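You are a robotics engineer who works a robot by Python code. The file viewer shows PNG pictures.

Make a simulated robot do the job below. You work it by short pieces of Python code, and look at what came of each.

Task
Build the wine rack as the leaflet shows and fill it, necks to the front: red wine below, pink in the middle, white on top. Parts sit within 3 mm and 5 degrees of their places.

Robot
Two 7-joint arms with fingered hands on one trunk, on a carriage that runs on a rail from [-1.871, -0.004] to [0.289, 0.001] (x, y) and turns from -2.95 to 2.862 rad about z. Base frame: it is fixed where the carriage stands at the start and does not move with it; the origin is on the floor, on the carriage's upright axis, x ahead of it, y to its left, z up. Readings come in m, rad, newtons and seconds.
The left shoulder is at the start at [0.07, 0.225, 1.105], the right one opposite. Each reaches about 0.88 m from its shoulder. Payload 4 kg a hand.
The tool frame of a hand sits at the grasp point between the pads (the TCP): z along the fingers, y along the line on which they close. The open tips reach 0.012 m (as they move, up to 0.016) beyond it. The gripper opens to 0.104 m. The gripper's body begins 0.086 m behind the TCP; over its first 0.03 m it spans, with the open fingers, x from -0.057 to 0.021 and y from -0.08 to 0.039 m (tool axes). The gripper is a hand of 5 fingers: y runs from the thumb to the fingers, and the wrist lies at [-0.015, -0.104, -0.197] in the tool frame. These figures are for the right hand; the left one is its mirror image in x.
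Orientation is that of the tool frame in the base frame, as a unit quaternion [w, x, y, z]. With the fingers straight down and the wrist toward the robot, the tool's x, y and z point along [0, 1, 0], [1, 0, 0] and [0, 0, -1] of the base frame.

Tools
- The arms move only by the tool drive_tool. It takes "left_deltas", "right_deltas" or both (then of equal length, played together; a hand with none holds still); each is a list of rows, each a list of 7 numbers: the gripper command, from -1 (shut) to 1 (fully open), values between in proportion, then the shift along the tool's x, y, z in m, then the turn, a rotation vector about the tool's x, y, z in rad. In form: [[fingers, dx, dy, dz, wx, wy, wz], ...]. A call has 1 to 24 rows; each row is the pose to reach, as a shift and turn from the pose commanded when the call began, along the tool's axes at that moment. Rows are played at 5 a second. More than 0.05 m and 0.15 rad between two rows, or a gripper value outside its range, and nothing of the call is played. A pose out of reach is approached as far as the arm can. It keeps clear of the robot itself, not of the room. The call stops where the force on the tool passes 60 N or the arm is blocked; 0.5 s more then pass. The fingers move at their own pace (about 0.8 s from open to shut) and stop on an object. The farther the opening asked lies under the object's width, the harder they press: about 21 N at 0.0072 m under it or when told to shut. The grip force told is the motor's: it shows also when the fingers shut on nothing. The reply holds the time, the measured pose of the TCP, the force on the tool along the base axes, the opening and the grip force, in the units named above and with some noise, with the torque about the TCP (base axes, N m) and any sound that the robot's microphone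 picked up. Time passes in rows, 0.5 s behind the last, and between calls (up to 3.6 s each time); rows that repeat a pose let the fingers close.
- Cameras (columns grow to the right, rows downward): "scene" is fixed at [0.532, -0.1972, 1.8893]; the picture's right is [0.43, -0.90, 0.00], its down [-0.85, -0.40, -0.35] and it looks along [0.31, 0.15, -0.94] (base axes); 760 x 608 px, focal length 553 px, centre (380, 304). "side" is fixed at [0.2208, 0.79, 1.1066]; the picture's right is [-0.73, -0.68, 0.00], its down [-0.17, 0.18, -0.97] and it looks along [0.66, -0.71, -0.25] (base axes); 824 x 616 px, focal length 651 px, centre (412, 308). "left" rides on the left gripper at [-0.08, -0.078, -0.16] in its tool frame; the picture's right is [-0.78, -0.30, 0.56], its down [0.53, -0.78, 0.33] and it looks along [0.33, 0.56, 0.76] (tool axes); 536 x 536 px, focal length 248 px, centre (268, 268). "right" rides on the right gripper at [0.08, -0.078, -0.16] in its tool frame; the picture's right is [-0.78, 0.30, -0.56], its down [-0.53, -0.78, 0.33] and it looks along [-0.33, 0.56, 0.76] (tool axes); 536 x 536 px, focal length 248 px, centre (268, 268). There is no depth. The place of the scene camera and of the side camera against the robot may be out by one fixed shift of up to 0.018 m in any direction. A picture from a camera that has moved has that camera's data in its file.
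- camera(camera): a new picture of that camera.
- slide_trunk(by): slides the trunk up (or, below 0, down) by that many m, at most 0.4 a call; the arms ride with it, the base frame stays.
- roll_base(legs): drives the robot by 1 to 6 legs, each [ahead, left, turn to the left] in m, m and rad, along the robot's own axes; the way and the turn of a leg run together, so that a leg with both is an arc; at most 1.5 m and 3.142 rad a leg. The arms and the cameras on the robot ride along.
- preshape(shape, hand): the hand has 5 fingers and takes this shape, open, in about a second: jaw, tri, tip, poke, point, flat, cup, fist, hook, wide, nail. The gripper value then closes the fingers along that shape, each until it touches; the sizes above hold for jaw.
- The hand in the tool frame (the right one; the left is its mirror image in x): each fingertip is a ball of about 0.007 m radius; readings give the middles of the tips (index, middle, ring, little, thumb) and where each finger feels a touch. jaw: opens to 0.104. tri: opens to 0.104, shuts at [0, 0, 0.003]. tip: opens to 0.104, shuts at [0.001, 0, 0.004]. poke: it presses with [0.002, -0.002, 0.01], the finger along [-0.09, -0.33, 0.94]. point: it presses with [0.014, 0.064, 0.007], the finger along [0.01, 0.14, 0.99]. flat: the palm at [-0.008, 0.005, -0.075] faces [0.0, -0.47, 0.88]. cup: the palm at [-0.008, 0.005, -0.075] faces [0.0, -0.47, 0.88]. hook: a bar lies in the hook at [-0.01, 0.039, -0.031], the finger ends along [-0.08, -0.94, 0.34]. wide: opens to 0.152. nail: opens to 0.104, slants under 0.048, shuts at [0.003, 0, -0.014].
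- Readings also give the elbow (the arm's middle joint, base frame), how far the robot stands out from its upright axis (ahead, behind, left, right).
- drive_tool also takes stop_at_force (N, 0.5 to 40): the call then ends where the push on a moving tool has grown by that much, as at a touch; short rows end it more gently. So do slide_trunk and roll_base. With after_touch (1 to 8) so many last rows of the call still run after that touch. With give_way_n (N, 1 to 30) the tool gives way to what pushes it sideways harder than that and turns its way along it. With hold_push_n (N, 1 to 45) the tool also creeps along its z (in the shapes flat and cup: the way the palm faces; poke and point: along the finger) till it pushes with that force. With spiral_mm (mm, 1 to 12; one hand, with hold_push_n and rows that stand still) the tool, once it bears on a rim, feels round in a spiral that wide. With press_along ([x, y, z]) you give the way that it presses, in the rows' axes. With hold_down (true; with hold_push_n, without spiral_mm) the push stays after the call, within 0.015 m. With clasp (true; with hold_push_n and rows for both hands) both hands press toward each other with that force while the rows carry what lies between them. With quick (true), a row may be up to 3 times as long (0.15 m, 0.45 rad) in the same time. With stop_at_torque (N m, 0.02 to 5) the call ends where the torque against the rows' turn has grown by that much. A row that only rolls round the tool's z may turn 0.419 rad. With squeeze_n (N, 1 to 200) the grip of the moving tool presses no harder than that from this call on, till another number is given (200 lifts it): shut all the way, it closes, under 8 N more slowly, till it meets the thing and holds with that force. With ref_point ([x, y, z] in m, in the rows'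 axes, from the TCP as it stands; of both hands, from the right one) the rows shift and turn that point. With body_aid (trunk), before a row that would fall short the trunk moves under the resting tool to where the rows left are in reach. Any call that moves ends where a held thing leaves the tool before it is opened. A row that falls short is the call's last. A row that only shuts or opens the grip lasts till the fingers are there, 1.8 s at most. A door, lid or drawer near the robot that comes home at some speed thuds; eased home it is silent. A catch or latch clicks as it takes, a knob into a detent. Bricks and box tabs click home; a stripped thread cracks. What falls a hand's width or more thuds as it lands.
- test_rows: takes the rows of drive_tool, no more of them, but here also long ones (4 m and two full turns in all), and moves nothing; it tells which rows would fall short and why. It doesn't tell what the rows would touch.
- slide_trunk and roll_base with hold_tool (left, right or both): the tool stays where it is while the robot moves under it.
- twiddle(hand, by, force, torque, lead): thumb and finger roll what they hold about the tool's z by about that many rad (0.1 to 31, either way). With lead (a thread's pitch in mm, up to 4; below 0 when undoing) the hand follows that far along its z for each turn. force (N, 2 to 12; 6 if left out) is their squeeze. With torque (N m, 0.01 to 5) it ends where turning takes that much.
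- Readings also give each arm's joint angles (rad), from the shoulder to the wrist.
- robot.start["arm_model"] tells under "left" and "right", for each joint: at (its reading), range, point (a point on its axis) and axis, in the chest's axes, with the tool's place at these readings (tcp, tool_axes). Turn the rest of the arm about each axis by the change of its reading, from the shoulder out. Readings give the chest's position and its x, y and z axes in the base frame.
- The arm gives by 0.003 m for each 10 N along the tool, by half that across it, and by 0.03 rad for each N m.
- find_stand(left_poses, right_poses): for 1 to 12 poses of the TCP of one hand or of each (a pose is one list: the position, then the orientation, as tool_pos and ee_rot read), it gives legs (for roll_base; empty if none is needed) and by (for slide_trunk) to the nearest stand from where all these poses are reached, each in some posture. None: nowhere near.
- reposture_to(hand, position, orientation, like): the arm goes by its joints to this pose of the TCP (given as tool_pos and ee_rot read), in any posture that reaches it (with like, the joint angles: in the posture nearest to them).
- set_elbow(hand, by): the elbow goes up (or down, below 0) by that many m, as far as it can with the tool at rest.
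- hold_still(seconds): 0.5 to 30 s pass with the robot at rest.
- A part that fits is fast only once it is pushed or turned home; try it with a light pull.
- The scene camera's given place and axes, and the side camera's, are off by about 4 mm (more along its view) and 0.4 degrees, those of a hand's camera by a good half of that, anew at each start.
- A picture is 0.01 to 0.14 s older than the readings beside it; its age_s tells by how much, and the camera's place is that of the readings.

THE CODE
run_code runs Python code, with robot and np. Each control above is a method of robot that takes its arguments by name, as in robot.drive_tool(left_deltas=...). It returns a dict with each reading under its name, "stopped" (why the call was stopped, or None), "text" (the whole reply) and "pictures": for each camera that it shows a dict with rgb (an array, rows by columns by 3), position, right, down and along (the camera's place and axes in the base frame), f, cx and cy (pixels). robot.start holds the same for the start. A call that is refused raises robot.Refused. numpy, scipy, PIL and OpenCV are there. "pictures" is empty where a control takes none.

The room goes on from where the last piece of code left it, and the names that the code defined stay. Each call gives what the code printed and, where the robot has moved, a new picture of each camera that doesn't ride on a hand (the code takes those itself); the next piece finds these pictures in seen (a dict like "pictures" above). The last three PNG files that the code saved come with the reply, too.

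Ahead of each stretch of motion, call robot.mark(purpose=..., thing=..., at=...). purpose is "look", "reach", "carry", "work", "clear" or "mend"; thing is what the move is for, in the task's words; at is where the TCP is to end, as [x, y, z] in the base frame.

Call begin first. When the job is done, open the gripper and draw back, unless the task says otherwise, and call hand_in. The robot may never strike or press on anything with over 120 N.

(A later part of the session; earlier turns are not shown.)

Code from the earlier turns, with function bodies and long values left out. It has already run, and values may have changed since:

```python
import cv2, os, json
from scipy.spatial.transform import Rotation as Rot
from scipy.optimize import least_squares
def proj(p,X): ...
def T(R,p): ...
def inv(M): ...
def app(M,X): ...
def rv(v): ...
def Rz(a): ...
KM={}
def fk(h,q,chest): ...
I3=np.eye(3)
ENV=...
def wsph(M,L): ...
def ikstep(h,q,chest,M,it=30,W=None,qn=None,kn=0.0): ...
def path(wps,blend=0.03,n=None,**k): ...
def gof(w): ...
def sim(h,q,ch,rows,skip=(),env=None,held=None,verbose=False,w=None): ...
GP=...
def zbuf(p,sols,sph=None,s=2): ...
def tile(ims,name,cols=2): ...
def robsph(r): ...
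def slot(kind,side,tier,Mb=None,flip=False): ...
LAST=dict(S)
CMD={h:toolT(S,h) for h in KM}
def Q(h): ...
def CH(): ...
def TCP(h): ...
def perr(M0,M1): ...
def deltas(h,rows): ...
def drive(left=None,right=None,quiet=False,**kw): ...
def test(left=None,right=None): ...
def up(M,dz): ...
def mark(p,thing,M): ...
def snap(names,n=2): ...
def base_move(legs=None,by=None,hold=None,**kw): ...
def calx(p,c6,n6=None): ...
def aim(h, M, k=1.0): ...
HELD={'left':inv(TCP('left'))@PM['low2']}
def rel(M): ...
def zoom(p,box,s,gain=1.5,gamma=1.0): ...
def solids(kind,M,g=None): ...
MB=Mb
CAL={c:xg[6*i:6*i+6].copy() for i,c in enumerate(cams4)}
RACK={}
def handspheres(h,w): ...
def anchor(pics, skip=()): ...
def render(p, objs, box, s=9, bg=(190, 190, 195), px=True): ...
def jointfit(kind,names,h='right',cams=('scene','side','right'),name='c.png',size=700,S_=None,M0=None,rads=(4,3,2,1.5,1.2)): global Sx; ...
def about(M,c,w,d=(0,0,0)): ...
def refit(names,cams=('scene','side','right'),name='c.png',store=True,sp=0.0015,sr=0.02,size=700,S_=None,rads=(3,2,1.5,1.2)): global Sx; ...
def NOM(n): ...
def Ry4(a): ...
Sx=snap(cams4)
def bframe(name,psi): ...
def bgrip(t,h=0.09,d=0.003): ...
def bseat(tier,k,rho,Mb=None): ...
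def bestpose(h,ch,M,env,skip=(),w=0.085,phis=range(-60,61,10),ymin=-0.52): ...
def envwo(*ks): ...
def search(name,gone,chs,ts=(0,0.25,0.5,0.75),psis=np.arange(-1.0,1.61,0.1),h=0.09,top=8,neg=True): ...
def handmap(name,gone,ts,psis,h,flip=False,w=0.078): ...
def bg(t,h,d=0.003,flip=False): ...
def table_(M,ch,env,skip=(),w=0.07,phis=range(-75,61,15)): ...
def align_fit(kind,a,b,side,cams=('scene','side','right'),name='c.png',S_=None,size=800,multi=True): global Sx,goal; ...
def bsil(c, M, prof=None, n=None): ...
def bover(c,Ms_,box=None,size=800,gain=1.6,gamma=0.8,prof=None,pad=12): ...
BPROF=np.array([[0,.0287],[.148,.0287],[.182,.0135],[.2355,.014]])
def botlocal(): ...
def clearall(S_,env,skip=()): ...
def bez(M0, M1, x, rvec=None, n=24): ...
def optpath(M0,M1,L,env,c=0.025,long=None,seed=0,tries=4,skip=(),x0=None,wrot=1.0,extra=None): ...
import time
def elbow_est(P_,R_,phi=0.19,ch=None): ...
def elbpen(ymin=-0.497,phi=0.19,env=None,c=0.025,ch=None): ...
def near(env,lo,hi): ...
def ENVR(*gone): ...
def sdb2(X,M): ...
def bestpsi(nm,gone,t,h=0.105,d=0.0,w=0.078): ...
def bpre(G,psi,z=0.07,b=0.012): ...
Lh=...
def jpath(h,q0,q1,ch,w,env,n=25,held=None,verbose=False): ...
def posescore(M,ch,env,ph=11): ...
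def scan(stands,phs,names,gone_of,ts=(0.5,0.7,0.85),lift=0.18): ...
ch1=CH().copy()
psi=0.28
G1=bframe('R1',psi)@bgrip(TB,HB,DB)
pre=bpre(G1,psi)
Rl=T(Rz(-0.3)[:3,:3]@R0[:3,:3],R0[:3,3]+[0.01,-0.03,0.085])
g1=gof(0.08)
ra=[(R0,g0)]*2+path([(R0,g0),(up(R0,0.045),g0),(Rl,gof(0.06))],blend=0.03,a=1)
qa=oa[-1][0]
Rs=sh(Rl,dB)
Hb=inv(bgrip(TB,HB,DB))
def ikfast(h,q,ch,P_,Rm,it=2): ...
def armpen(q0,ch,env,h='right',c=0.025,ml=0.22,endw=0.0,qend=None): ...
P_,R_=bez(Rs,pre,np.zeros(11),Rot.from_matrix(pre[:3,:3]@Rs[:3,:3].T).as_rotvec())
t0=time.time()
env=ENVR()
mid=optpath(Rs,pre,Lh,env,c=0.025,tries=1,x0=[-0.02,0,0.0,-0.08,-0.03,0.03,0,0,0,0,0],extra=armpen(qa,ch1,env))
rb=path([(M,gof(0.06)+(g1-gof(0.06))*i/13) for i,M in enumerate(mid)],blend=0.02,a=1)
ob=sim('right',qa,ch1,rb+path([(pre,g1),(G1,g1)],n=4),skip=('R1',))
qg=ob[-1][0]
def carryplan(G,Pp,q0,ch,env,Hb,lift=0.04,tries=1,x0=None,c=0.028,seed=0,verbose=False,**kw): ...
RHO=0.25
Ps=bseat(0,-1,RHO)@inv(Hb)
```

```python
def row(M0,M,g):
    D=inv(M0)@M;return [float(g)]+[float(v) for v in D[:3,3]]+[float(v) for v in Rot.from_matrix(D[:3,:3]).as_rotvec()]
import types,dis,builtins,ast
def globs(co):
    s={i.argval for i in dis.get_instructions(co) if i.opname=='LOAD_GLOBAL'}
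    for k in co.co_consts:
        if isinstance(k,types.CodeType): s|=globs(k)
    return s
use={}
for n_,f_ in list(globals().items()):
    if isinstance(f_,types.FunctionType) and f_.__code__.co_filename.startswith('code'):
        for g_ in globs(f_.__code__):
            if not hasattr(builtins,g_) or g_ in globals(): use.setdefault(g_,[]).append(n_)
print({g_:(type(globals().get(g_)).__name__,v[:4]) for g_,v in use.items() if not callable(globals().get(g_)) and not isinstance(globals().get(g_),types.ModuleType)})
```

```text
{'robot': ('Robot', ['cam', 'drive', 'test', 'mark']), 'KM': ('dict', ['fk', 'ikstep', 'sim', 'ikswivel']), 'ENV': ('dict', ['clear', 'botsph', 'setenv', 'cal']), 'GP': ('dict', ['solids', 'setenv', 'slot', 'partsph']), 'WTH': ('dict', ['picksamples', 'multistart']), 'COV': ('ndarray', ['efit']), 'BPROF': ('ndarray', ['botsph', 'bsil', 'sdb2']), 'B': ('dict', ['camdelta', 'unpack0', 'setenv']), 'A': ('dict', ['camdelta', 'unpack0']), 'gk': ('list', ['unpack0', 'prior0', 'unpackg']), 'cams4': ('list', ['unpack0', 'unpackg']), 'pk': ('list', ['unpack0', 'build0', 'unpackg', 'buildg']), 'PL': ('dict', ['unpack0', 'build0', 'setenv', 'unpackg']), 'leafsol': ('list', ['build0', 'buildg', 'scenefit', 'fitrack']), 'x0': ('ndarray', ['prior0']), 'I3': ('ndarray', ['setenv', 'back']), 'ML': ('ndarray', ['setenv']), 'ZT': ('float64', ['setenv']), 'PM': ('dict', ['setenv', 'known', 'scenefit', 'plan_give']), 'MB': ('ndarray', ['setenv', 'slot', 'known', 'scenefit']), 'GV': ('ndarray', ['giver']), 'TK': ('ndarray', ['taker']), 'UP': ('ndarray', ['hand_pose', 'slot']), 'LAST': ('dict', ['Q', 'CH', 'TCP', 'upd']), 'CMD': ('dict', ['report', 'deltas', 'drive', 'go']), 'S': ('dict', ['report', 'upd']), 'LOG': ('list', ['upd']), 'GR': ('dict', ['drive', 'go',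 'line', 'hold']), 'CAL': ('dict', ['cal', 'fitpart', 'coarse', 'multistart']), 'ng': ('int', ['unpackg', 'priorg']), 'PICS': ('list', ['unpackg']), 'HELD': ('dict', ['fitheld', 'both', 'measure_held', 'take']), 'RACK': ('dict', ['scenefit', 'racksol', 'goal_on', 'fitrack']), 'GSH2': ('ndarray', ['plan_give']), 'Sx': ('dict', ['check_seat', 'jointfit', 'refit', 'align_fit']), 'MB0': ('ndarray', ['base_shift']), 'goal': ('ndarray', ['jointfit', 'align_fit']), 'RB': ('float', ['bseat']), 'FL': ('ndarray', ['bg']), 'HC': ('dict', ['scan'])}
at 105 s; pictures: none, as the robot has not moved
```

```python
print(np.round(deltas('right',ra),3)[[0,3,-1]])
mark('clear','front rail of the lowest tier',Rl);r=drive(right=ra);HELD.pop('right',None)
def roll_to(x,th=None,**kw):
    x0,y0,t0_=LAST['robot x, y, heading'];d=Rz(-t0_)[:2,:2]@np.array([x-x0,(x-x0)*0.0023]);return base_move(legs=[[float(d[0]),float(d[1]),0.0 if th is None else float(th-t0_)]],**kw)
mark('reach','first red wine bottle',pre);r=roll_to(0.197)
print(np.round(perr(Rs,CMD['right']),1),np.round(perr(ch1,CH()),1))
ob=sim('right',Q('right'),CH(),rb)
assert np.abs(perr(Rs,CMD['right'])[:3]).max()<12
r=drive(right=rb)
Sx=snap(['scene','side','right'])
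tile([bover(calx(Sx[k],CAL[k]),[ENV['R1'][1]],size=700,pad=40) for k in Sx],'c.png',cols=3)
```

```text
[[-0.231 -0.     0.    -0.004  0.     0.     0.   ]
 [-0.151 -0.008  0.002 -0.056  0.001 -0.001  0.064]
 [ 0.154 -0.033  0.007 -0.088  0.006 -0.006  0.3  ]]
t 107.3 stopped: None | base [0.2868, -0.0005, 0.038] z 1.1081
  * right joints allow a turn about the tool's z of : [2.094, -4.014]
  right [0.8554, -0.0412, 0.9031] err [-0.1  2.1  0.1 -0.8 -1.3 -4.3] F [0.1, -1.1, 0.1] Tq [0.0, 0.04, 0.02] open 0.0585 grip 0.1 
     q [ 1.73  0.48 -1.78  1.88  0.99 -1.44  1.66] elb [0.679, -0.3486, 1.1501] sw 11
t 109.0 stopped: None | base [0.2024, 0.0001, 0.045] z 1.1075
  left [0.8912, 0.3285, 0.8319] err [-2.9  0.3  0.1  5.7  0.1  5.7] F [0.7, -0.2, 0.5] Tq [-0.03, 0.02, 0.01] open 0.1019 grip 0.0 
     q [ 1.43  0.81 -1.57  1.33  1.1  -0.91  0.68] elb [0.497, 0.4701, 1.0715] sw 2
  right [0.7659, -0.0423, 0.9036] err [-0.1  2.1  0.1 -0.8 -1.3 -4.3] F [-0.6, -0.2, -0.2] Tq [0.03, 0.04, 0.0] open 0.0585 grip 0.0 
     q [ 1.73  0.48 -1.78  1.88  0.99 -1.44  1.66] elb [0.592, -0.3481, 1.1544] sw 11
[ 0.5 -1.1  0.5  1.5  1.3  2.8] [ 3.8 -0.7  0.9 -0.   1.1 -0. ]
right n 13 err 0.0000 lim 0.30 | hand 0.015 R1 s10 r12 | arm 0.023 wallR s4 r11 | q [ 1.6   1.04 -1.76  1.93  0.53 -1.39  2.68] elb [ 0.48 -0.5   1.11]
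t 112.1 stopped: None | base [0.2021, 0.0001, 0.045] z 1.1053
  * right joints allow a turn about the tool's z of : [1.222, -1.745]
  right [0.856, -0.3138, 0.9273] err [-1.5  1.8 -0.9 -3.5 -1.5 -5.5] F [0.1, 0.0, -0.4] Tq [-0.01, 0.04, 0.01] open 0.0786 grip 0.0 
     q [ 1.59  1.04 -1.75  1.93  0.53 -1.41  2.68] elb [0.4803, -0.4979, 1.1043] sw 6
at 112 s; pictures: scene, side, c.png
```

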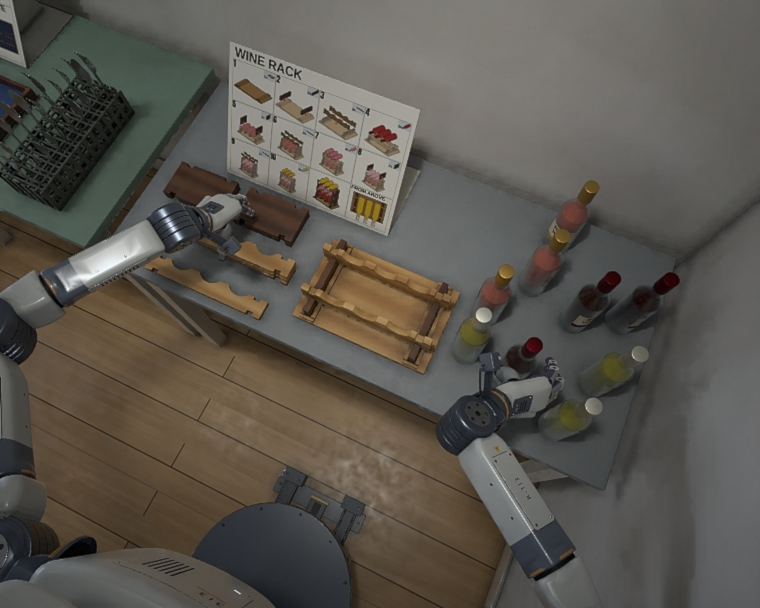

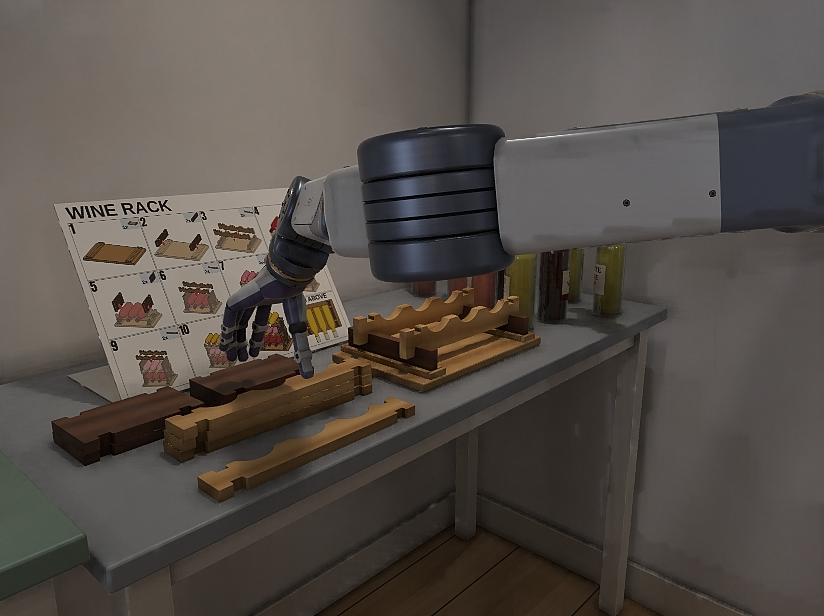

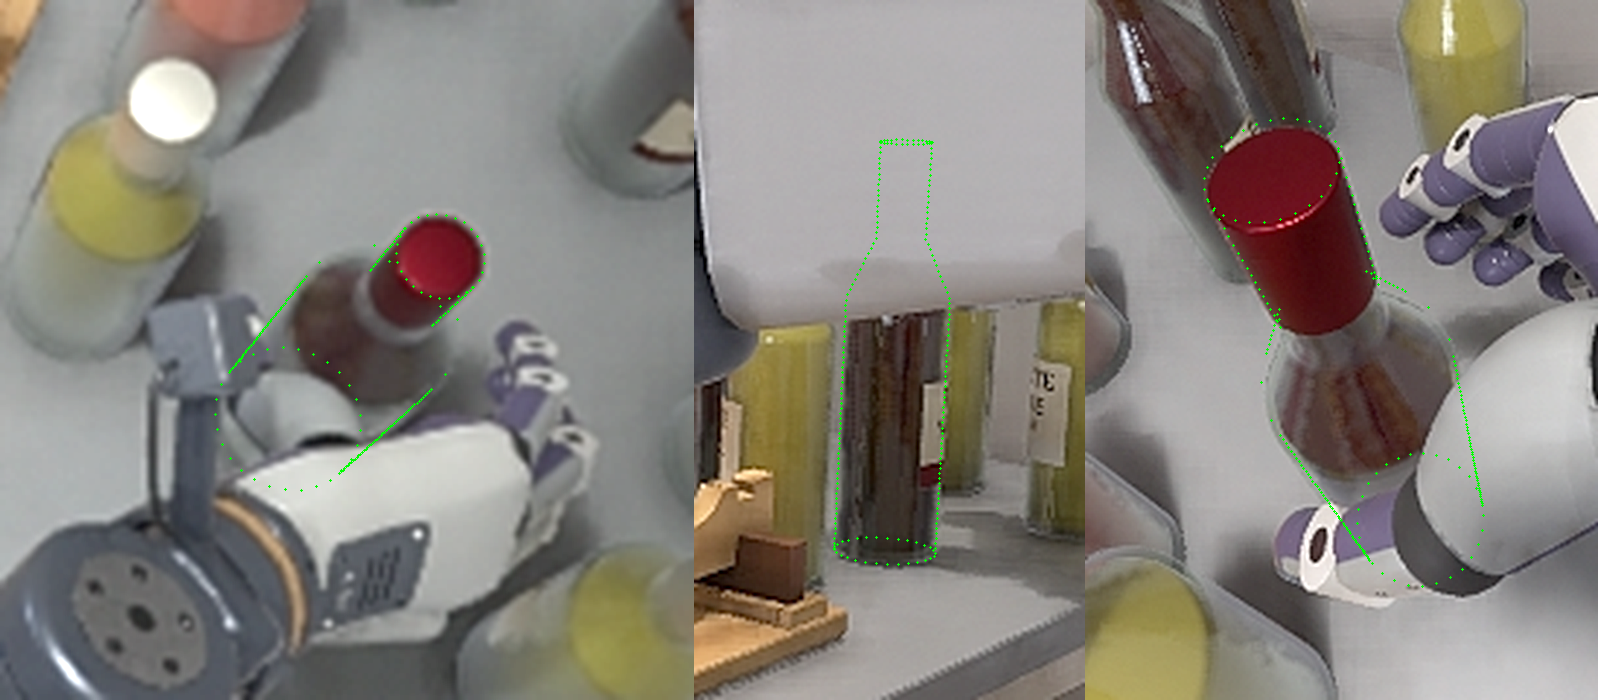

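```python
Gc=aim('right',G1,0.7)
rows=path([(CMD['right'],g1),(Gc,gof(0.074))],n=5,a=1,b=2)+[(Gc,-1.0)]*6
mark('reach','first red wine bottle',G1);r=drive(right=rows)
print(np.round(perr(G1,TCP('right')),1),LAST['right_fingertips'])
Sx=snap(['scene','side','right'])
tile([bover(calx(Sx[k],CAL[k]),[ENV['R1'][1]],size=700,pad=40) for k in Sx],'c.png',cols=3)
```

```text
t 115.8 stopped: None | base [0.2021, 0.0001, 0.045] z 1.1085
  * left_mean force : [-0.02, 0.07, 0.23]
  * right_mean force : [0.28, -0.71, 0.05]
  * right_touch : [[0.0055, 0.0311, 0.003], [-0.0111, 0.0313, 0.0046], [-0.0254, 0.0278, 0.0025], None, [0.0001, -0.0273, 0.0035]]
  * right joints allow a turn about the tool's z of : [1.396, -1.92]
  right [0.8675, -0.3113, 0.8593] err [-2.5  2.2  0.4 -7.5 -2.7 -5.6] F [1.0, -0.1, 0.1] Tq [-0.12, -0.02, 0.08] open 0.0505 grip 20.9 
     q [ 1.48  0.97 -1.82  1.83  0.41 -1.32  2.79] elb [0.4912, -0.484, 1.0852] sw 10
[-1.5  1.   1.1 -5.1 -1.7 -1.8] [[0.0057, 0.0344, 0.0039], [-0.0103, 0.0365, 0.0035], [-0.0278, 0.0307, -0.0004], [-0.0434, 0.0301, -0.0115], [-0.0002, -0.0322, 0.0026]]
at 116 s; pictures: scene, side, c.png
```

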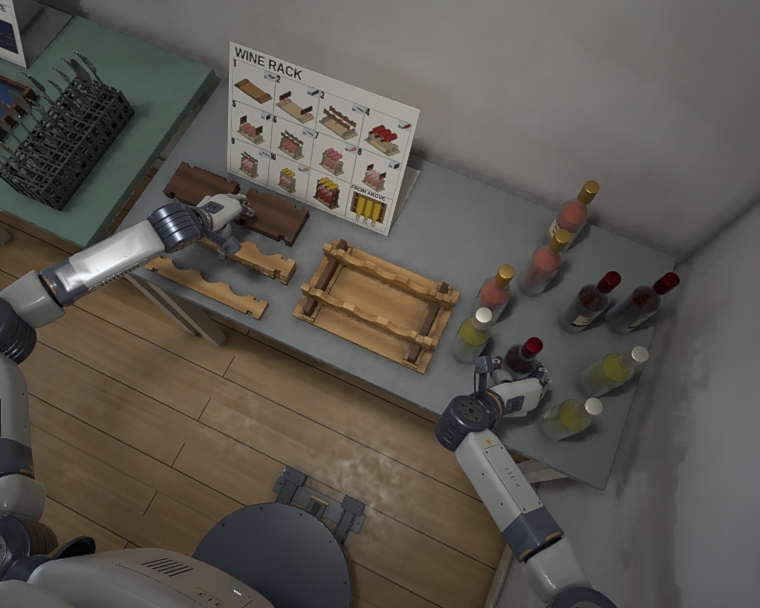

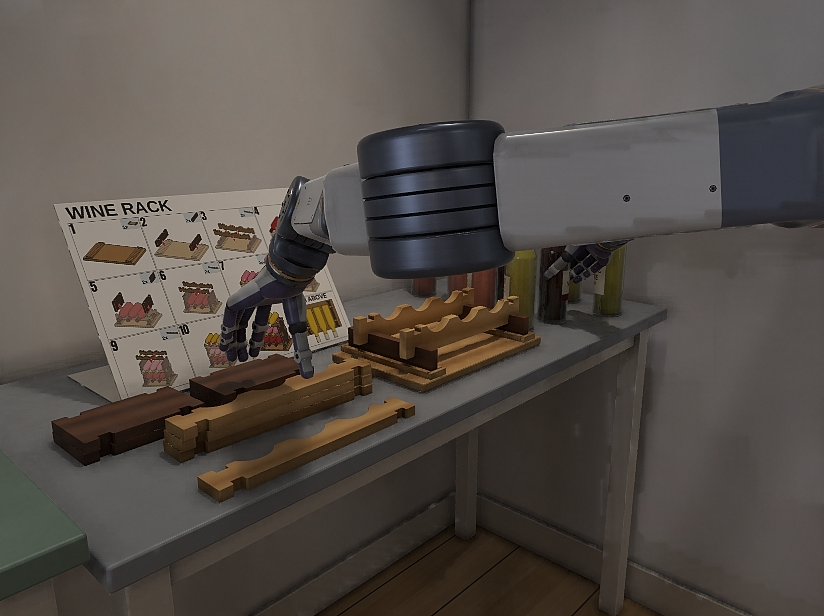

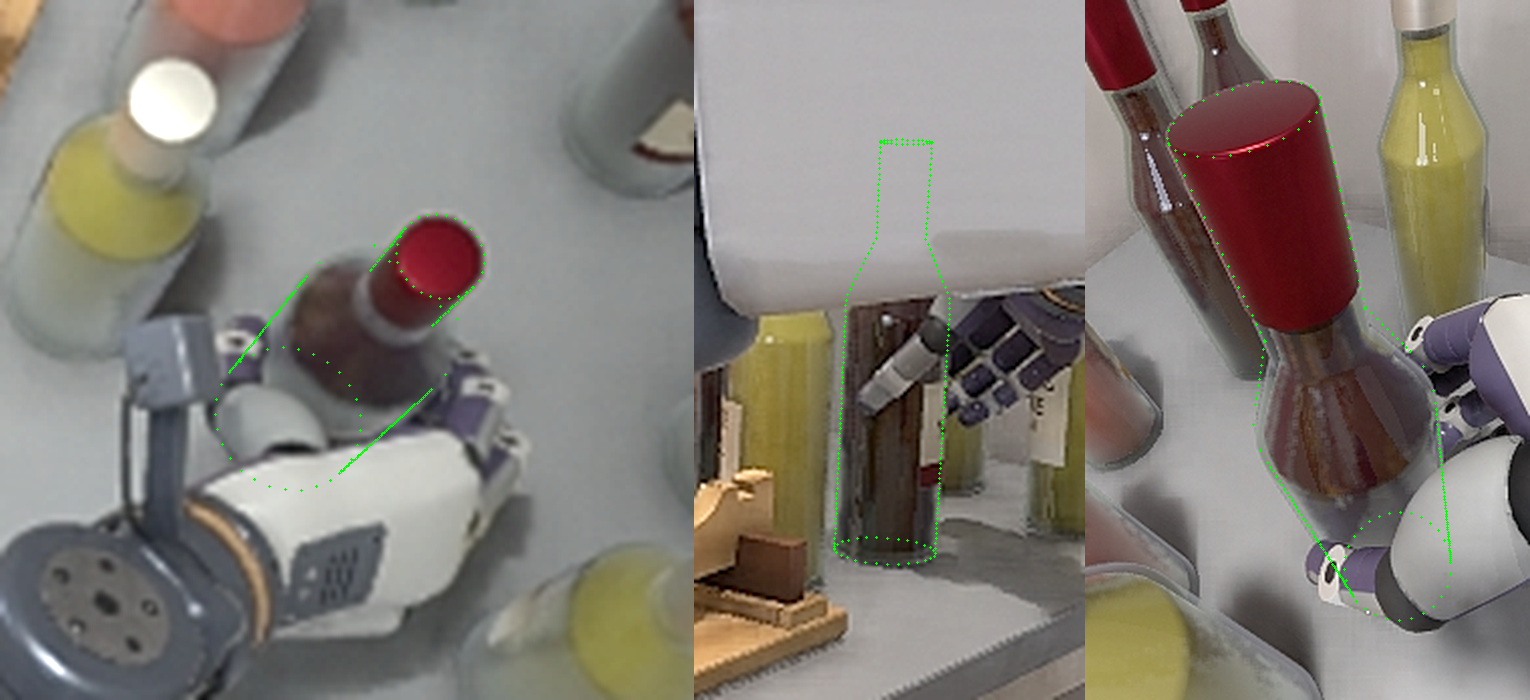

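```python
B1=bframe('R1',psi);HELD['right']=inv(TCP('right'))@B1;ENV.pop('R1')
Ps=bseat(0,-1,RHO)@inv(HELD['right'])
Lf=up(CMD['right'],0.04);mark('carry','first red wine bottle',Ps)
r=drive(right=path([(CMD['right'],-1),(Lf,-1)],n=3,a=1,b=1))
Sx=snap(['scene','side','right']);Mb_=TCP('right')@HELD['right']
tile([bover(calx(Sx[k],CAL[k]),[Mb_],size=600,pad=30) for k in Sx],'c.png',cols=3)
```

```text
t 117.7 stopped: None | base [0.2021, 0.0001, 0.045] z 1.1086
  * right_touch : [[0.0032, 0.0301, 0.0026], [-0.0121, 0.0311, 0.0042], [-0.0253, 0.027, 0.002], None, [-0.001, -0.028, 0.0037]]
  * right joints allow a turn about the tool's z of : [1.222, -1.745]
  right [0.8674, -0.3125, 0.9001] err [-2.6  1.   1.2 -3.4 -0.2 -5.8] F [-0.2, -1.5, -6.7] Tq [-0.03, -0.01, -0.01] open 0.0499 grip 20.5 
     q [ 1.53  1.   -1.76  1.87  0.48 -1.36  2.72] elb [0.4853, -0.4879, 1.0953] sw 7
at 118 s; pictures: scene, side, c.png
```

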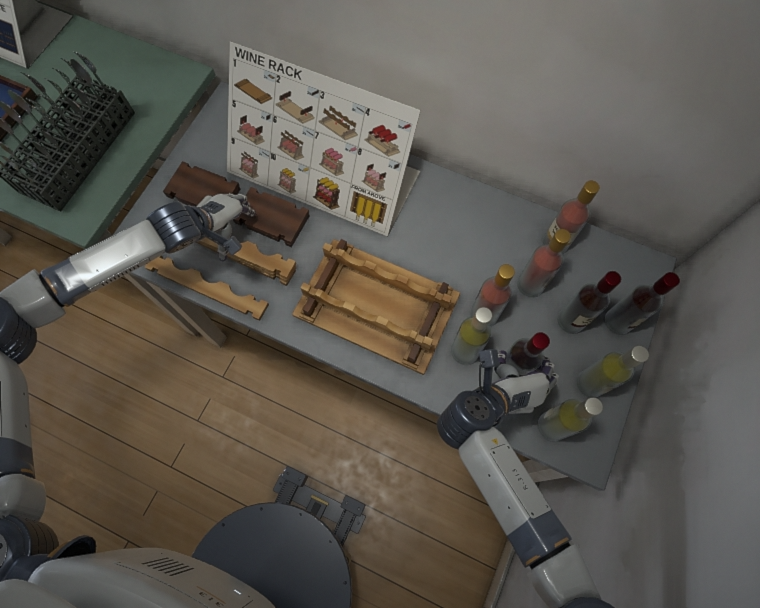

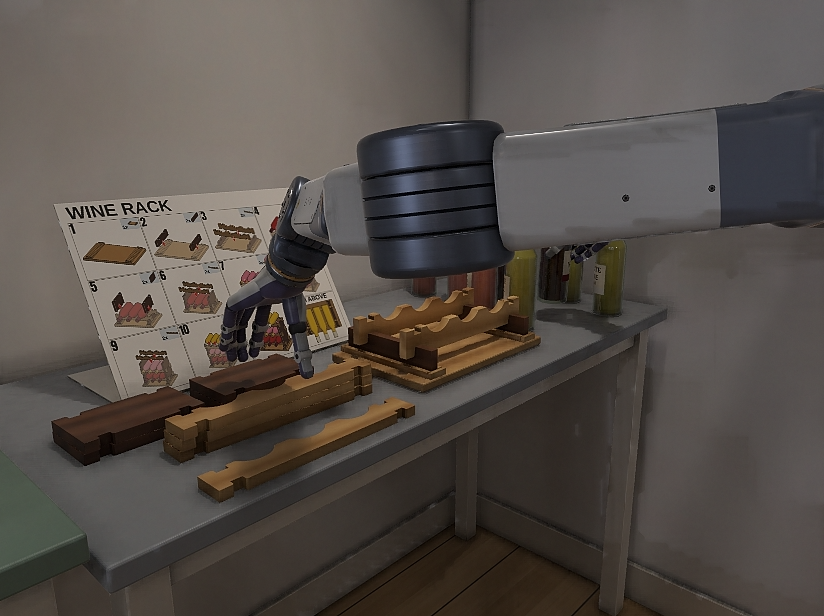

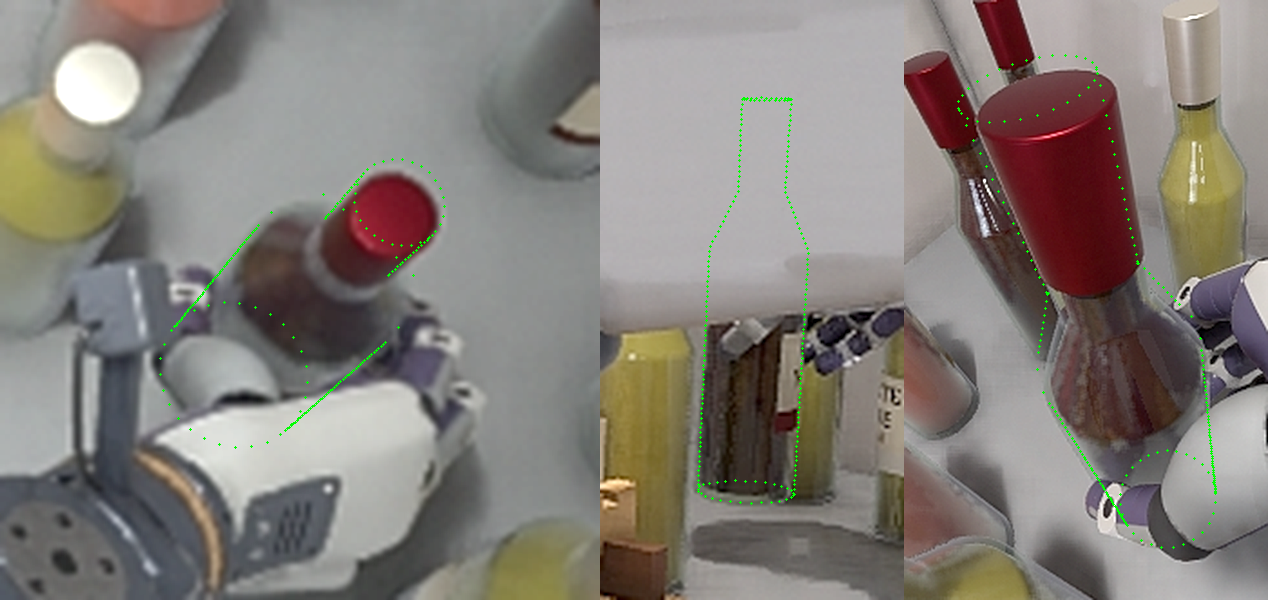

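```python
BG=dict(H=0.2355,rc=0.0138,zc=0.1945,rb=0.029,zb=0.146,zs=0.182,rn=0.013)
def bfeat(c,M,g,stepmm=2.0):
    # points, tangents on the bottle that show as edges; weights
    C=app(inv(M),np.array(c['position']));D=np.hypot(C[0],C[1]);ph=np.arctan2(C[1],C[0]);X=[];Tn=[];W=[];K=[]
    for z0,r0,z1,r1,w,k in((g['zc']+.002,g['rc'],g['H']-.002,g['rc'],1,0),(0.004,g['rb'],g['zb']-.004,g['rb'],.5,1),(g['zb']+.006,g['rb']+(g['rn']-g['rb'])*.006/(g['zs']-g['zb']),g['zs']-.005,g['rn']+(g['rb']-g['rn'])*.005/(g['zs']-g['zb']),.2,2)):
        d=(r1-r0)/(z1-z0)
        for u in np.linspace(0,1,int((z1-z0)*1000/(stepmm*(2 if k else 1)))):
            z=z0+u*(z1-z0);r_=r0+u*(r1-r0);v=np.clip((r_+d*(C[2]-z))/D,-1,1)
            for s in(-1,1):
                a=ph+s*np.arccos(v);X.append([r_*np.cos(a),r_*np.sin(a),z]);Tn.append([d*np.cos(a),d*np.sin(a),1]);W.append(w*(abs(v)<0.98));K.append(k)
    for z,r_,top,w,k in((g['H'],g['rc'],1,1,3),(g['zc'],g['rc'],0,1,4),(0,g['rb']-.0005,-1,.3,5)):
        for a in np.arange(0,2*np.pi,stepmm*1e-3/r_*(2 if k==5 else 1)):
            front=D*np.cos(a-ph)>r_;cap=(C[2]-z)*top>0
            X.append([r_*np.cos(a),r_*np.sin(a),z]);Tn.append([-np.sin(a),np.cos(a),0]);W.append(w*((front and not cap) if top==0 or not cap else (not front)));K.append(k)
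    return app(M,np.array(X)),np.array(Tn)@M[:3,:3].T,np.array(W,float),np.array(K)
def occl(c,X,sph):
    o=np.array(c['position']);d=X-o;L=np.linalg.norm(d,axis=1);u=d/L[:,None];v=sph[:,:3]-o;t=u@v.T;dist2=(v*v).sum(1)[None]-t*t
    return ((dist2<sph[:,3]**2)&(t>0)&(t<L[:,None]+0.004)&(np.linalg.norm(v,axis=1)>sph[:,3]+0.005)).any(1)
def bfit(pics,M0,g=None,free=(),sp=(0.003,0.003,0.003),sr=0.04,pivot=0.097,rads=(8,5,3,2),cs=None,name='c.png',size=600,wcam=None,skipb=(),verbose=True):
    g=dict(BG if g is None else g);cs=cs or [calx(p,CAL[p['name']]) for p in pics];g0_=dict(g)
    labs=[cv2.GaussianBlur(cv2.cvtColor(p['rgb'],cv2.COLOR_RGB2LAB).astype(np.float32)*np.array([0.6,1.3,1.3],np.float32),(0,0),0.7) for p in pics]
    oth=np.array([np.r_[app(M,[0,0,z]),np.interp(z,BPROF[:,0],BPROF[:,1])] for k,(t,M,_) in ENV.items() if t=='bottle' and k not in skipb for z in np.arange(0.02,0.23,0.012)]).reshape(-1,4)
    sphs=[np.r_[robsph(p['state'])*[1,1,1,1.05],oth] for p in pics];n=5+len(free)
    def mk(x):
        gg=dict(g0_)
        for i,k in enumerate(free): gg[k]=g0_[k]+x[5+i]
        return M0@T(I3,x[:3]+[0,0,pivot])@T(rv(np.r_[x[3:5],0]),[0,0,0])@T(I3,[0,0,-pivot]),gg
    x=np.zeros(n);sg=np.r_[np.ones(3)*sp,sr,sr,np.ones(len(free))*0.002];rs=[solids(k,M) for k,M in RACK.values()];rs=[q for s in rs for q in s];Zs=[zbuf(c,rs,s=1) for c in cs]
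    for rad in rads:
        M,gg=mk(x);obs=[]
        for p,c,lab,sph,Z in zip(pics,cs,labs,sphs,Zs):
            X,Tn,W,K=bfeat(c,M,gg);uv=proj(c,X);tt=proj(c,X+1e-4*Tn)-uv;tt/=np.linalg.norm(tt,axis=1)[:,None]+1e-12;nr=np.c_[-tt[:,1],tt[:,0]];H_,W_=lab.shape[:2]
            dep=(X-c['position'])@np.array(c['along']);ok=(uv[:,0]>3)&(uv[:,0]<W_-3)&(uv[:,1]>3)&(uv[:,1]<H_-3)&(dep>0.02)&~occl(c,X,sph)
            ui=np.clip(uv.astype(int),0,[W_-1,H_-1]);ok&=Z[ui[:,1],ui[:,0]]>dep-0.004
            pxmm=c['f']/np.maximum(dep,0.02)*1e-3;rr_=np.maximum(1.5,rad*np.minimum(pxmm*0.7,2.0));s=np.linspace(-1,1,41)[None]*rr_[:,None]
            def smp(off): u=(uv[:,None]+nr[:,None]*(s+off)[...,None]-.5).astype(np.float32);return cv2.remap(lab,u[...,0],u[...,1],cv2.INTER_LINEAR)
            gr=np.linalg.norm(smp(0.8)-smp(-0.8),axis=2)*(1-0.35*np.linspace(-1,1,41)**2);j=gr.argmax(1);gm=gr.max(1);ok&=(j>0)&(j<40)&(gm>3)
            sig=np.maximum(0.6,0.35*pxmm)*np.sqrt(np.maximum(1,1.5/(pxmm*2)))
            obs.append((uv+nr*s[np.arange(len(j)),j][:,None],nr,np.sqrt(W*ok*np.minimum(1,gm/15)*(wcam or {}).get(p['name'],1)*0.15)/sig,rr_))
        def res(x):
            M,gg=mk(x);out=[x/sg]
            for c,(tg,nr,w,rr_) in zip(cs,obs):
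                e=((proj(c,bfeat(c,M,gg)[0])-tg)*nr).sum(1);out.append(w*e/np.sqrt(1+(e/(0.5*rr_))**2))
            return np.concatenate(out)
        bf_n=[len(bfeat(c,M,gg)[0]) for c in cs]
        s_=least_squares(res,x,x_scale=sg,max_nfev=8);x=s_.x
    M,gg=mk(x)
    if verbose: print('bottle moved',np.round(x[:3]*1000,1),np.round(np.degrees(x[3:5]),1),'sd',np.round(np.sqrt(np.diag(np.linalg.inv(s_.jac.T@s_.jac)))*1000,1),{k:round(gg[k],4) for k in free},'n',[int((o[2]>0).sum()) for o in obs])
    if name:
        ims=[]
        for c,o in zip(cs,obs):
            X,_,W,_=bfeat(c,M,gg);uv=proj(c,X);v=W>0;H_,W_=c['rgb'].shape[:2];box=(max(0,int(uv[v,0].min())-15),max(0,int(uv[v,1].min())-15),min(W_,int(uv[v,0].max())+15),min(H_,int(uv[v,1].max())+15))
            if box[2]<=box[0] or box[3]<=box[1]: continue
            s=size/max(box[2]-box[0],box[3]-box[1]);im=zoom(c,box,s,1.6,0.8).copy()
            for u,w in zip(((uv-box[:2])*s)[v],o[2][v]): cv2.circle(im,(int(u[0]),int(u[1])),1,(0,255,0) if w>0 else (0,120,255),-1)
            ims.append(im)
        tile(ims,name,cols=3)
    return M,gg
Mb1,gg=bfit([Sx[k] for k in('scene','side','right')],Mb_,free=('rc',),rads=(10,8,5,3,2))
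for k in('zc',): pass
print(rel(inv(Mb_)@Mb1))
```

```text
Traceback (most recent call last):
  File "code115", line 59, in <module>
    Mb1,gg=bfit([Sx[k] for k in('scene','side','right')],Mb_,free=('rc',),rads=(10,8,5,3,2))
           ~~~~^^^^^^^^^^^^^^^^^^^^^^^^^^^^^^^^^^^^^^^^^^^^^^^^^^^^^^^^^^^^^^^^^^^^^^^^^^^^^
  File "code115", line 46, in bfit
    s_=least_squares(res,x,x_scale=sg,max_nfev=8);x=s_.x
  File "code115", line 43, in res
    e=((proj(c,bfeat(c,M,gg)[0])-tg)*nr).sum(1);out.append(w*e/np.sqrt(1+(e/(0.5*rr_))**2))
        ~~~~~~~~~~~~~~~~~~~~~~~~^~~
ValueError: operands could not be broadcast together with shapes (253,2) (249,2)
at 118 s; pictures: none, as the robot has not moved
```

```python
def bfeat(c,M,g):
    C=app(inv(M),np.array(c['position']));D=np.hypot(C[0],C[1]);ph=np.arctan2(C[1],C[0]);X=[];Tn=[];W=[];K=[];sl=(g['rn']-g['rb'])/(g['zs']-g['zb'])
    for z0,r0,z1,r1,w,k,n in((g['zc']+.002,g['rc'],g['H']-.002,g['rc'],1,0,18),(0.004,g['rb'],g['zb']-.004,g['rb'],.5,1,34),(g['zb']+.006,g['rb']+sl*.006,g['zs']-.005,g['rn']-sl*.005,.2,2,6)):
        d=(r1-r0)/(z1-z0);u=np.linspace(0,1,n);z=z0+u*(z1-z0);r_=r0+u*(r1-r0);v=np.clip((r_+d*(C[2]-z))/D,-1,1)
        for s in(-1,1):
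            a=ph+s*np.arccos(v);X.append(np.c_[r_*np.cos(a),r_*np.sin(a),z]);Tn.append(np.c_[d*np.cos(a),d*np.sin(a),np.ones(n)]);W.append(w*(abs(v)<0.98));K.append(np.full(n,k))
    for z,r_,top,w,k in((g['H']-.0003,g['rc']-.0003,1,1,3),(g['zc'],g['rc'],0,1,4),(0.0005,g['rb']-.0005,-1,.3,5)):
        a=np.arange(40)*np.pi/20;front=D*np.cos(a-ph)>r_;cap=(C[2]-z)*top>0
        X.append(np.c_[r_*np.cos(a),r_*np.sin(a),np.full(40,z)]);Tn.append(np.c_[-np.sin(a),np.cos(a),np.zeros(40)]);W.append(w*(np.where(front,0.3,1.0) if cap else front*1.0));K.append(np.full(40,k))
    return app(M,np.vstack(X)),np.vstack(Tn)@M[:3,:3].T,np.concatenate(W),np.concatenate(K)
Mb1,gg=bfit([Sx[k] for k in('scene','side','right')],Mb_,free=('rc','zc'),rads=(10,8,5,3,2),size=800)
print(rel(inv(Mb_)@Mb1))
```

```text
bottle moved [-0.4 -1.9 -2.3] [-1.4 -1.2] sd [0.8 1.1 0.4 9.2 6.6 0.2 0.6] {'rc': np.float64(0.0143), 'zc': np.float64(0.1945)} n [123, 39, 127]
[ 1.6 -4.3 -2.3 -1.4 -1.2 -0. ]
at 118 s; pictures: c.png
```

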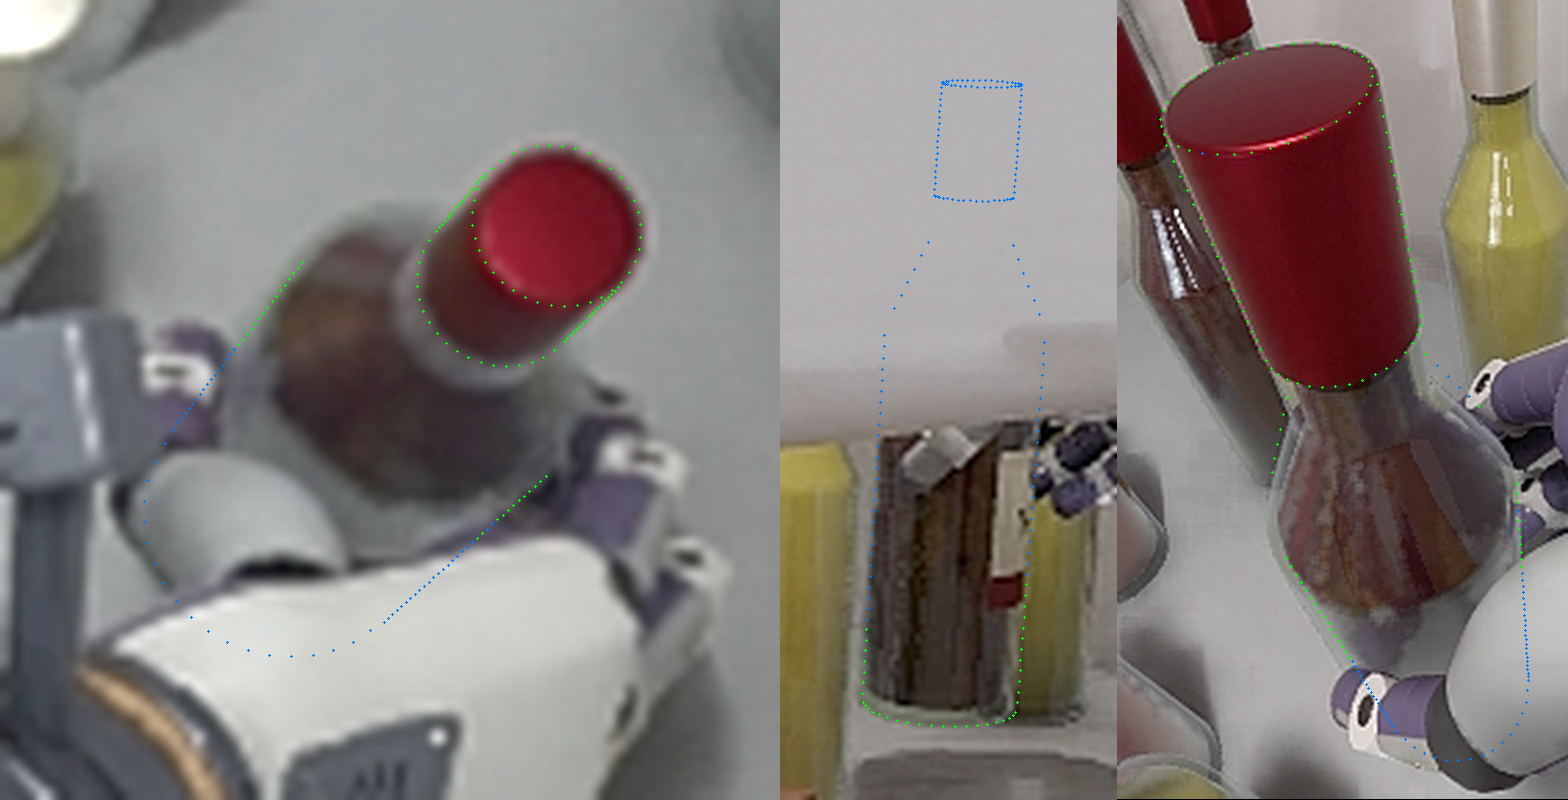

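```python
BG['rc']=0.0141;RB=0.0292
HELD['right']=inv(TCP('right'))@Mb1
def carry2(Pp,env,x0,lift=0.0,c=0.028,tries=1,verbose=False,a=2,**kw):
    Hb=HELD['right'];G=CMD['right'];ch=CH()
    Lb=np.r_[handspheres('right',0.057)[[0,5,9,10,15,19,20,25,29,30,35,39,40,44,48,50,52,54,56,58,60,61,62,63,64,66,67,68]],wsph(Hb,botlocal())]
    ql,_=ikstep('right',Q('right'),ch,up(G,lift))
    mid=optpath(up(G,lift),Pp,Lb,env,c=c,long=np.array([0,0,1.]),tries=tries,x0=x0,extra=armpen(ql,ch,env,**kw))
    rows=path(([(G,-1)] if lift else [])+[(M,-1) for M in mid],blend=0.03,a=a,b=2,w=0.147)
    o=sim('right',Q('right'),ch,rows,env=env,held=wsph(Hb,botlocal()),w=0.057,verbose=verbose,skip=('table',));return rows,o
def rackframe(tier):
    # rack frame from the two rails of that tier
    a,b=RACK['r%dF'%tier][1],RACK['r%dB'%tier][1];c=(a[:3,3]+b[:3,3])/2;x=b[:3,3]-a[:3,3];x[2]=0;x/=np.linalg.norm(x);return T(np.c_[x,np.cross([0,0,1.],x),[0,0,1.]],c)
def bseat(tier,k,rho):
    a=np.array([0,-np.sin(rho),-np.cos(rho)]);ax=np.array([-1.,0,0])
    if 'r%dF'%tier in RACK and 'r%dB'%tier in RACK: F=rackframe(tier)
    else: F=T(MB[:3,:3],(slot('rail',1,tier)[:3,3]+slot('rail',-1,tier)[:3,3])/2+[0,0,0.001])
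    return F@T(np.c_[a,np.cross(ax,a),ax],[0.074,k*GP['pitch'],GP['railH']/2-GP['scd']+RB])
goal=bseat(0,-1,RHO);print(goal[:3,3]);Pp=up(goal,0.03)@inv(HELD['right'])
rc,oc=carry2(Pp,ENVR(),[0.011,-0.082,0.186,0,0.036,0.308,0,-0.008,0,0.032,-0.031]);test(right=rc[:24]);print(len(rc))
```

```text
[ 0.9674 -0.076   0.8538]
opt cost 1.476 minclear 0.016 [ 0.008 -0.071  0.185 -0.021  0.044  0.318  0.004 -0.011 -0.004  0.022 -0.033]
right n 24 err 0.0000 lim 0.27 | hand 0.016 r0B s69 r23 | arm 0.028 wallR s4 r3 | q [ 1.96  0.53 -2.3   1.71  1.05 -0.36 -0.23] elb [ 0.57 -0.37  1.21]
test: ['every row is in reach']
24
at 118 s; pictures: scene, side
```

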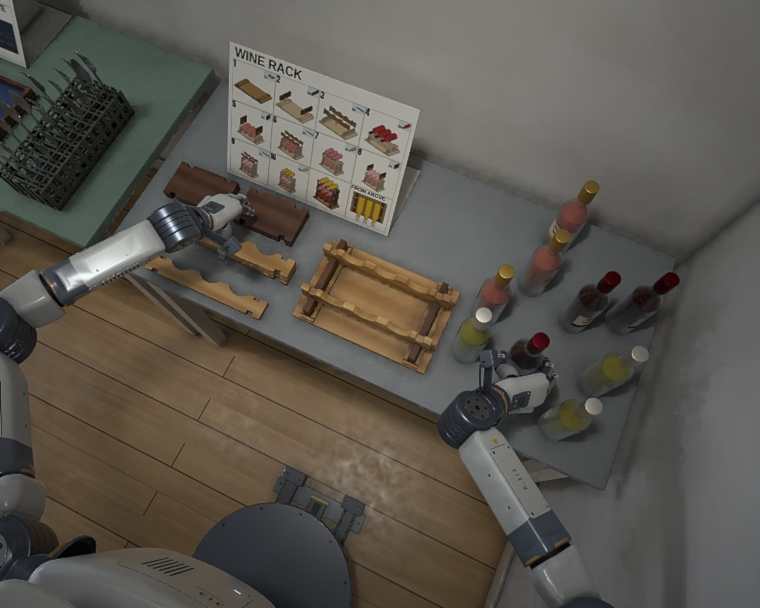

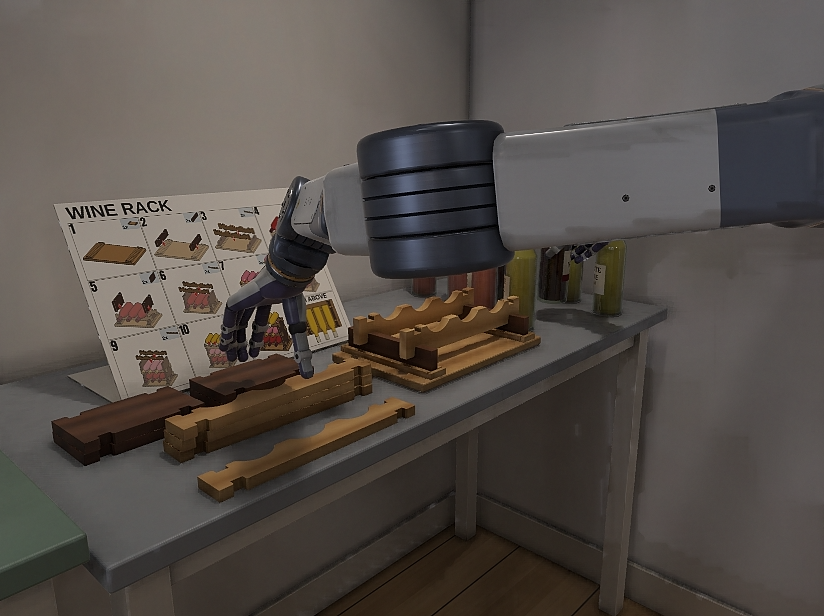

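```python
mark('carry','first red wine bottle',goal@inv(HELD['right']));r=drive(right=rc)
def bmeasure(cams=('scene','side','right'),sr=0.06,rads=(12,8,5,3,2),size=700,**kw):
    global Sx
    Sx=snap(cams);pics=[Sx[k] for k in cams];M0=TCP('right')@HELD['right']
    try: cs=anchor(pics)
    except Exception as e: print('anchor failed',e);cs=None
    if cs: print('pic shifts',[np.round((np.array(c['position'])-calx(p,CAL[p['name']])['position'])*1000,1).tolist() for c,p in zip(cs,pics)])
    M,_=bfit(pics,M0,cs=cs,sr=sr,rads=rads,size=size,**kw);HELD['right']=inv(TCP('right'))@M;berr(M);return M
def berr(M,g=None):
    g=goal if g is None else g
    print('  vs seat: at rear rail',np.round((app(M,[0,0,0.024])-app(g,[0,0,0.024]))*1000,1),'at front rail',np.round((app(M,[0,0,0.124])-app(g,[0,0,0.124]))*1000,1))
Mb1=bmeasure()
```

```text
t 123.0 stopped: None | base [0.2021, 0.0001, 0.045] z 1.1081
  * right_touch : [[0.0047, 0.0308, 0.0045], [-0.0103, 0.0313, 0.0044], [-0.0253, 0.0232, 0.0021], None, [-0.0003, -0.0279, 0.003]]
  * right joints allow a turn about the tool's z of : [3.665, -3.142]
  right [0.8636, -0.0769, 0.8847] err [-0.4  2.8  0.5 -3.9  1.7 -8.7] F [-0.1, 0.9, -6.9] Tq [-0.03, 0.07, 0.02] open 0.0484 grip 20.8 
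     q [ 1.9   0.56 -2.19  1.71  1.07 -0.44 -0.31] elb [0.5675, -0.3756, 1.1923] sw 29
anchor failed occl() takes 3 positional arguments but 4 were given
bottle moved [ 0.8  2.9 -5.8] [-1.1  0.3] sd [ 1.6  1.1  0.9 12.3 13.7] {} n [36, 4, 62]
  vs seat: at rear rail [ 5.4  0.4 30.3] at front rail [ 5.4 -0.6 30.4]
at 123 s; pictures: scene, side, c.png
```

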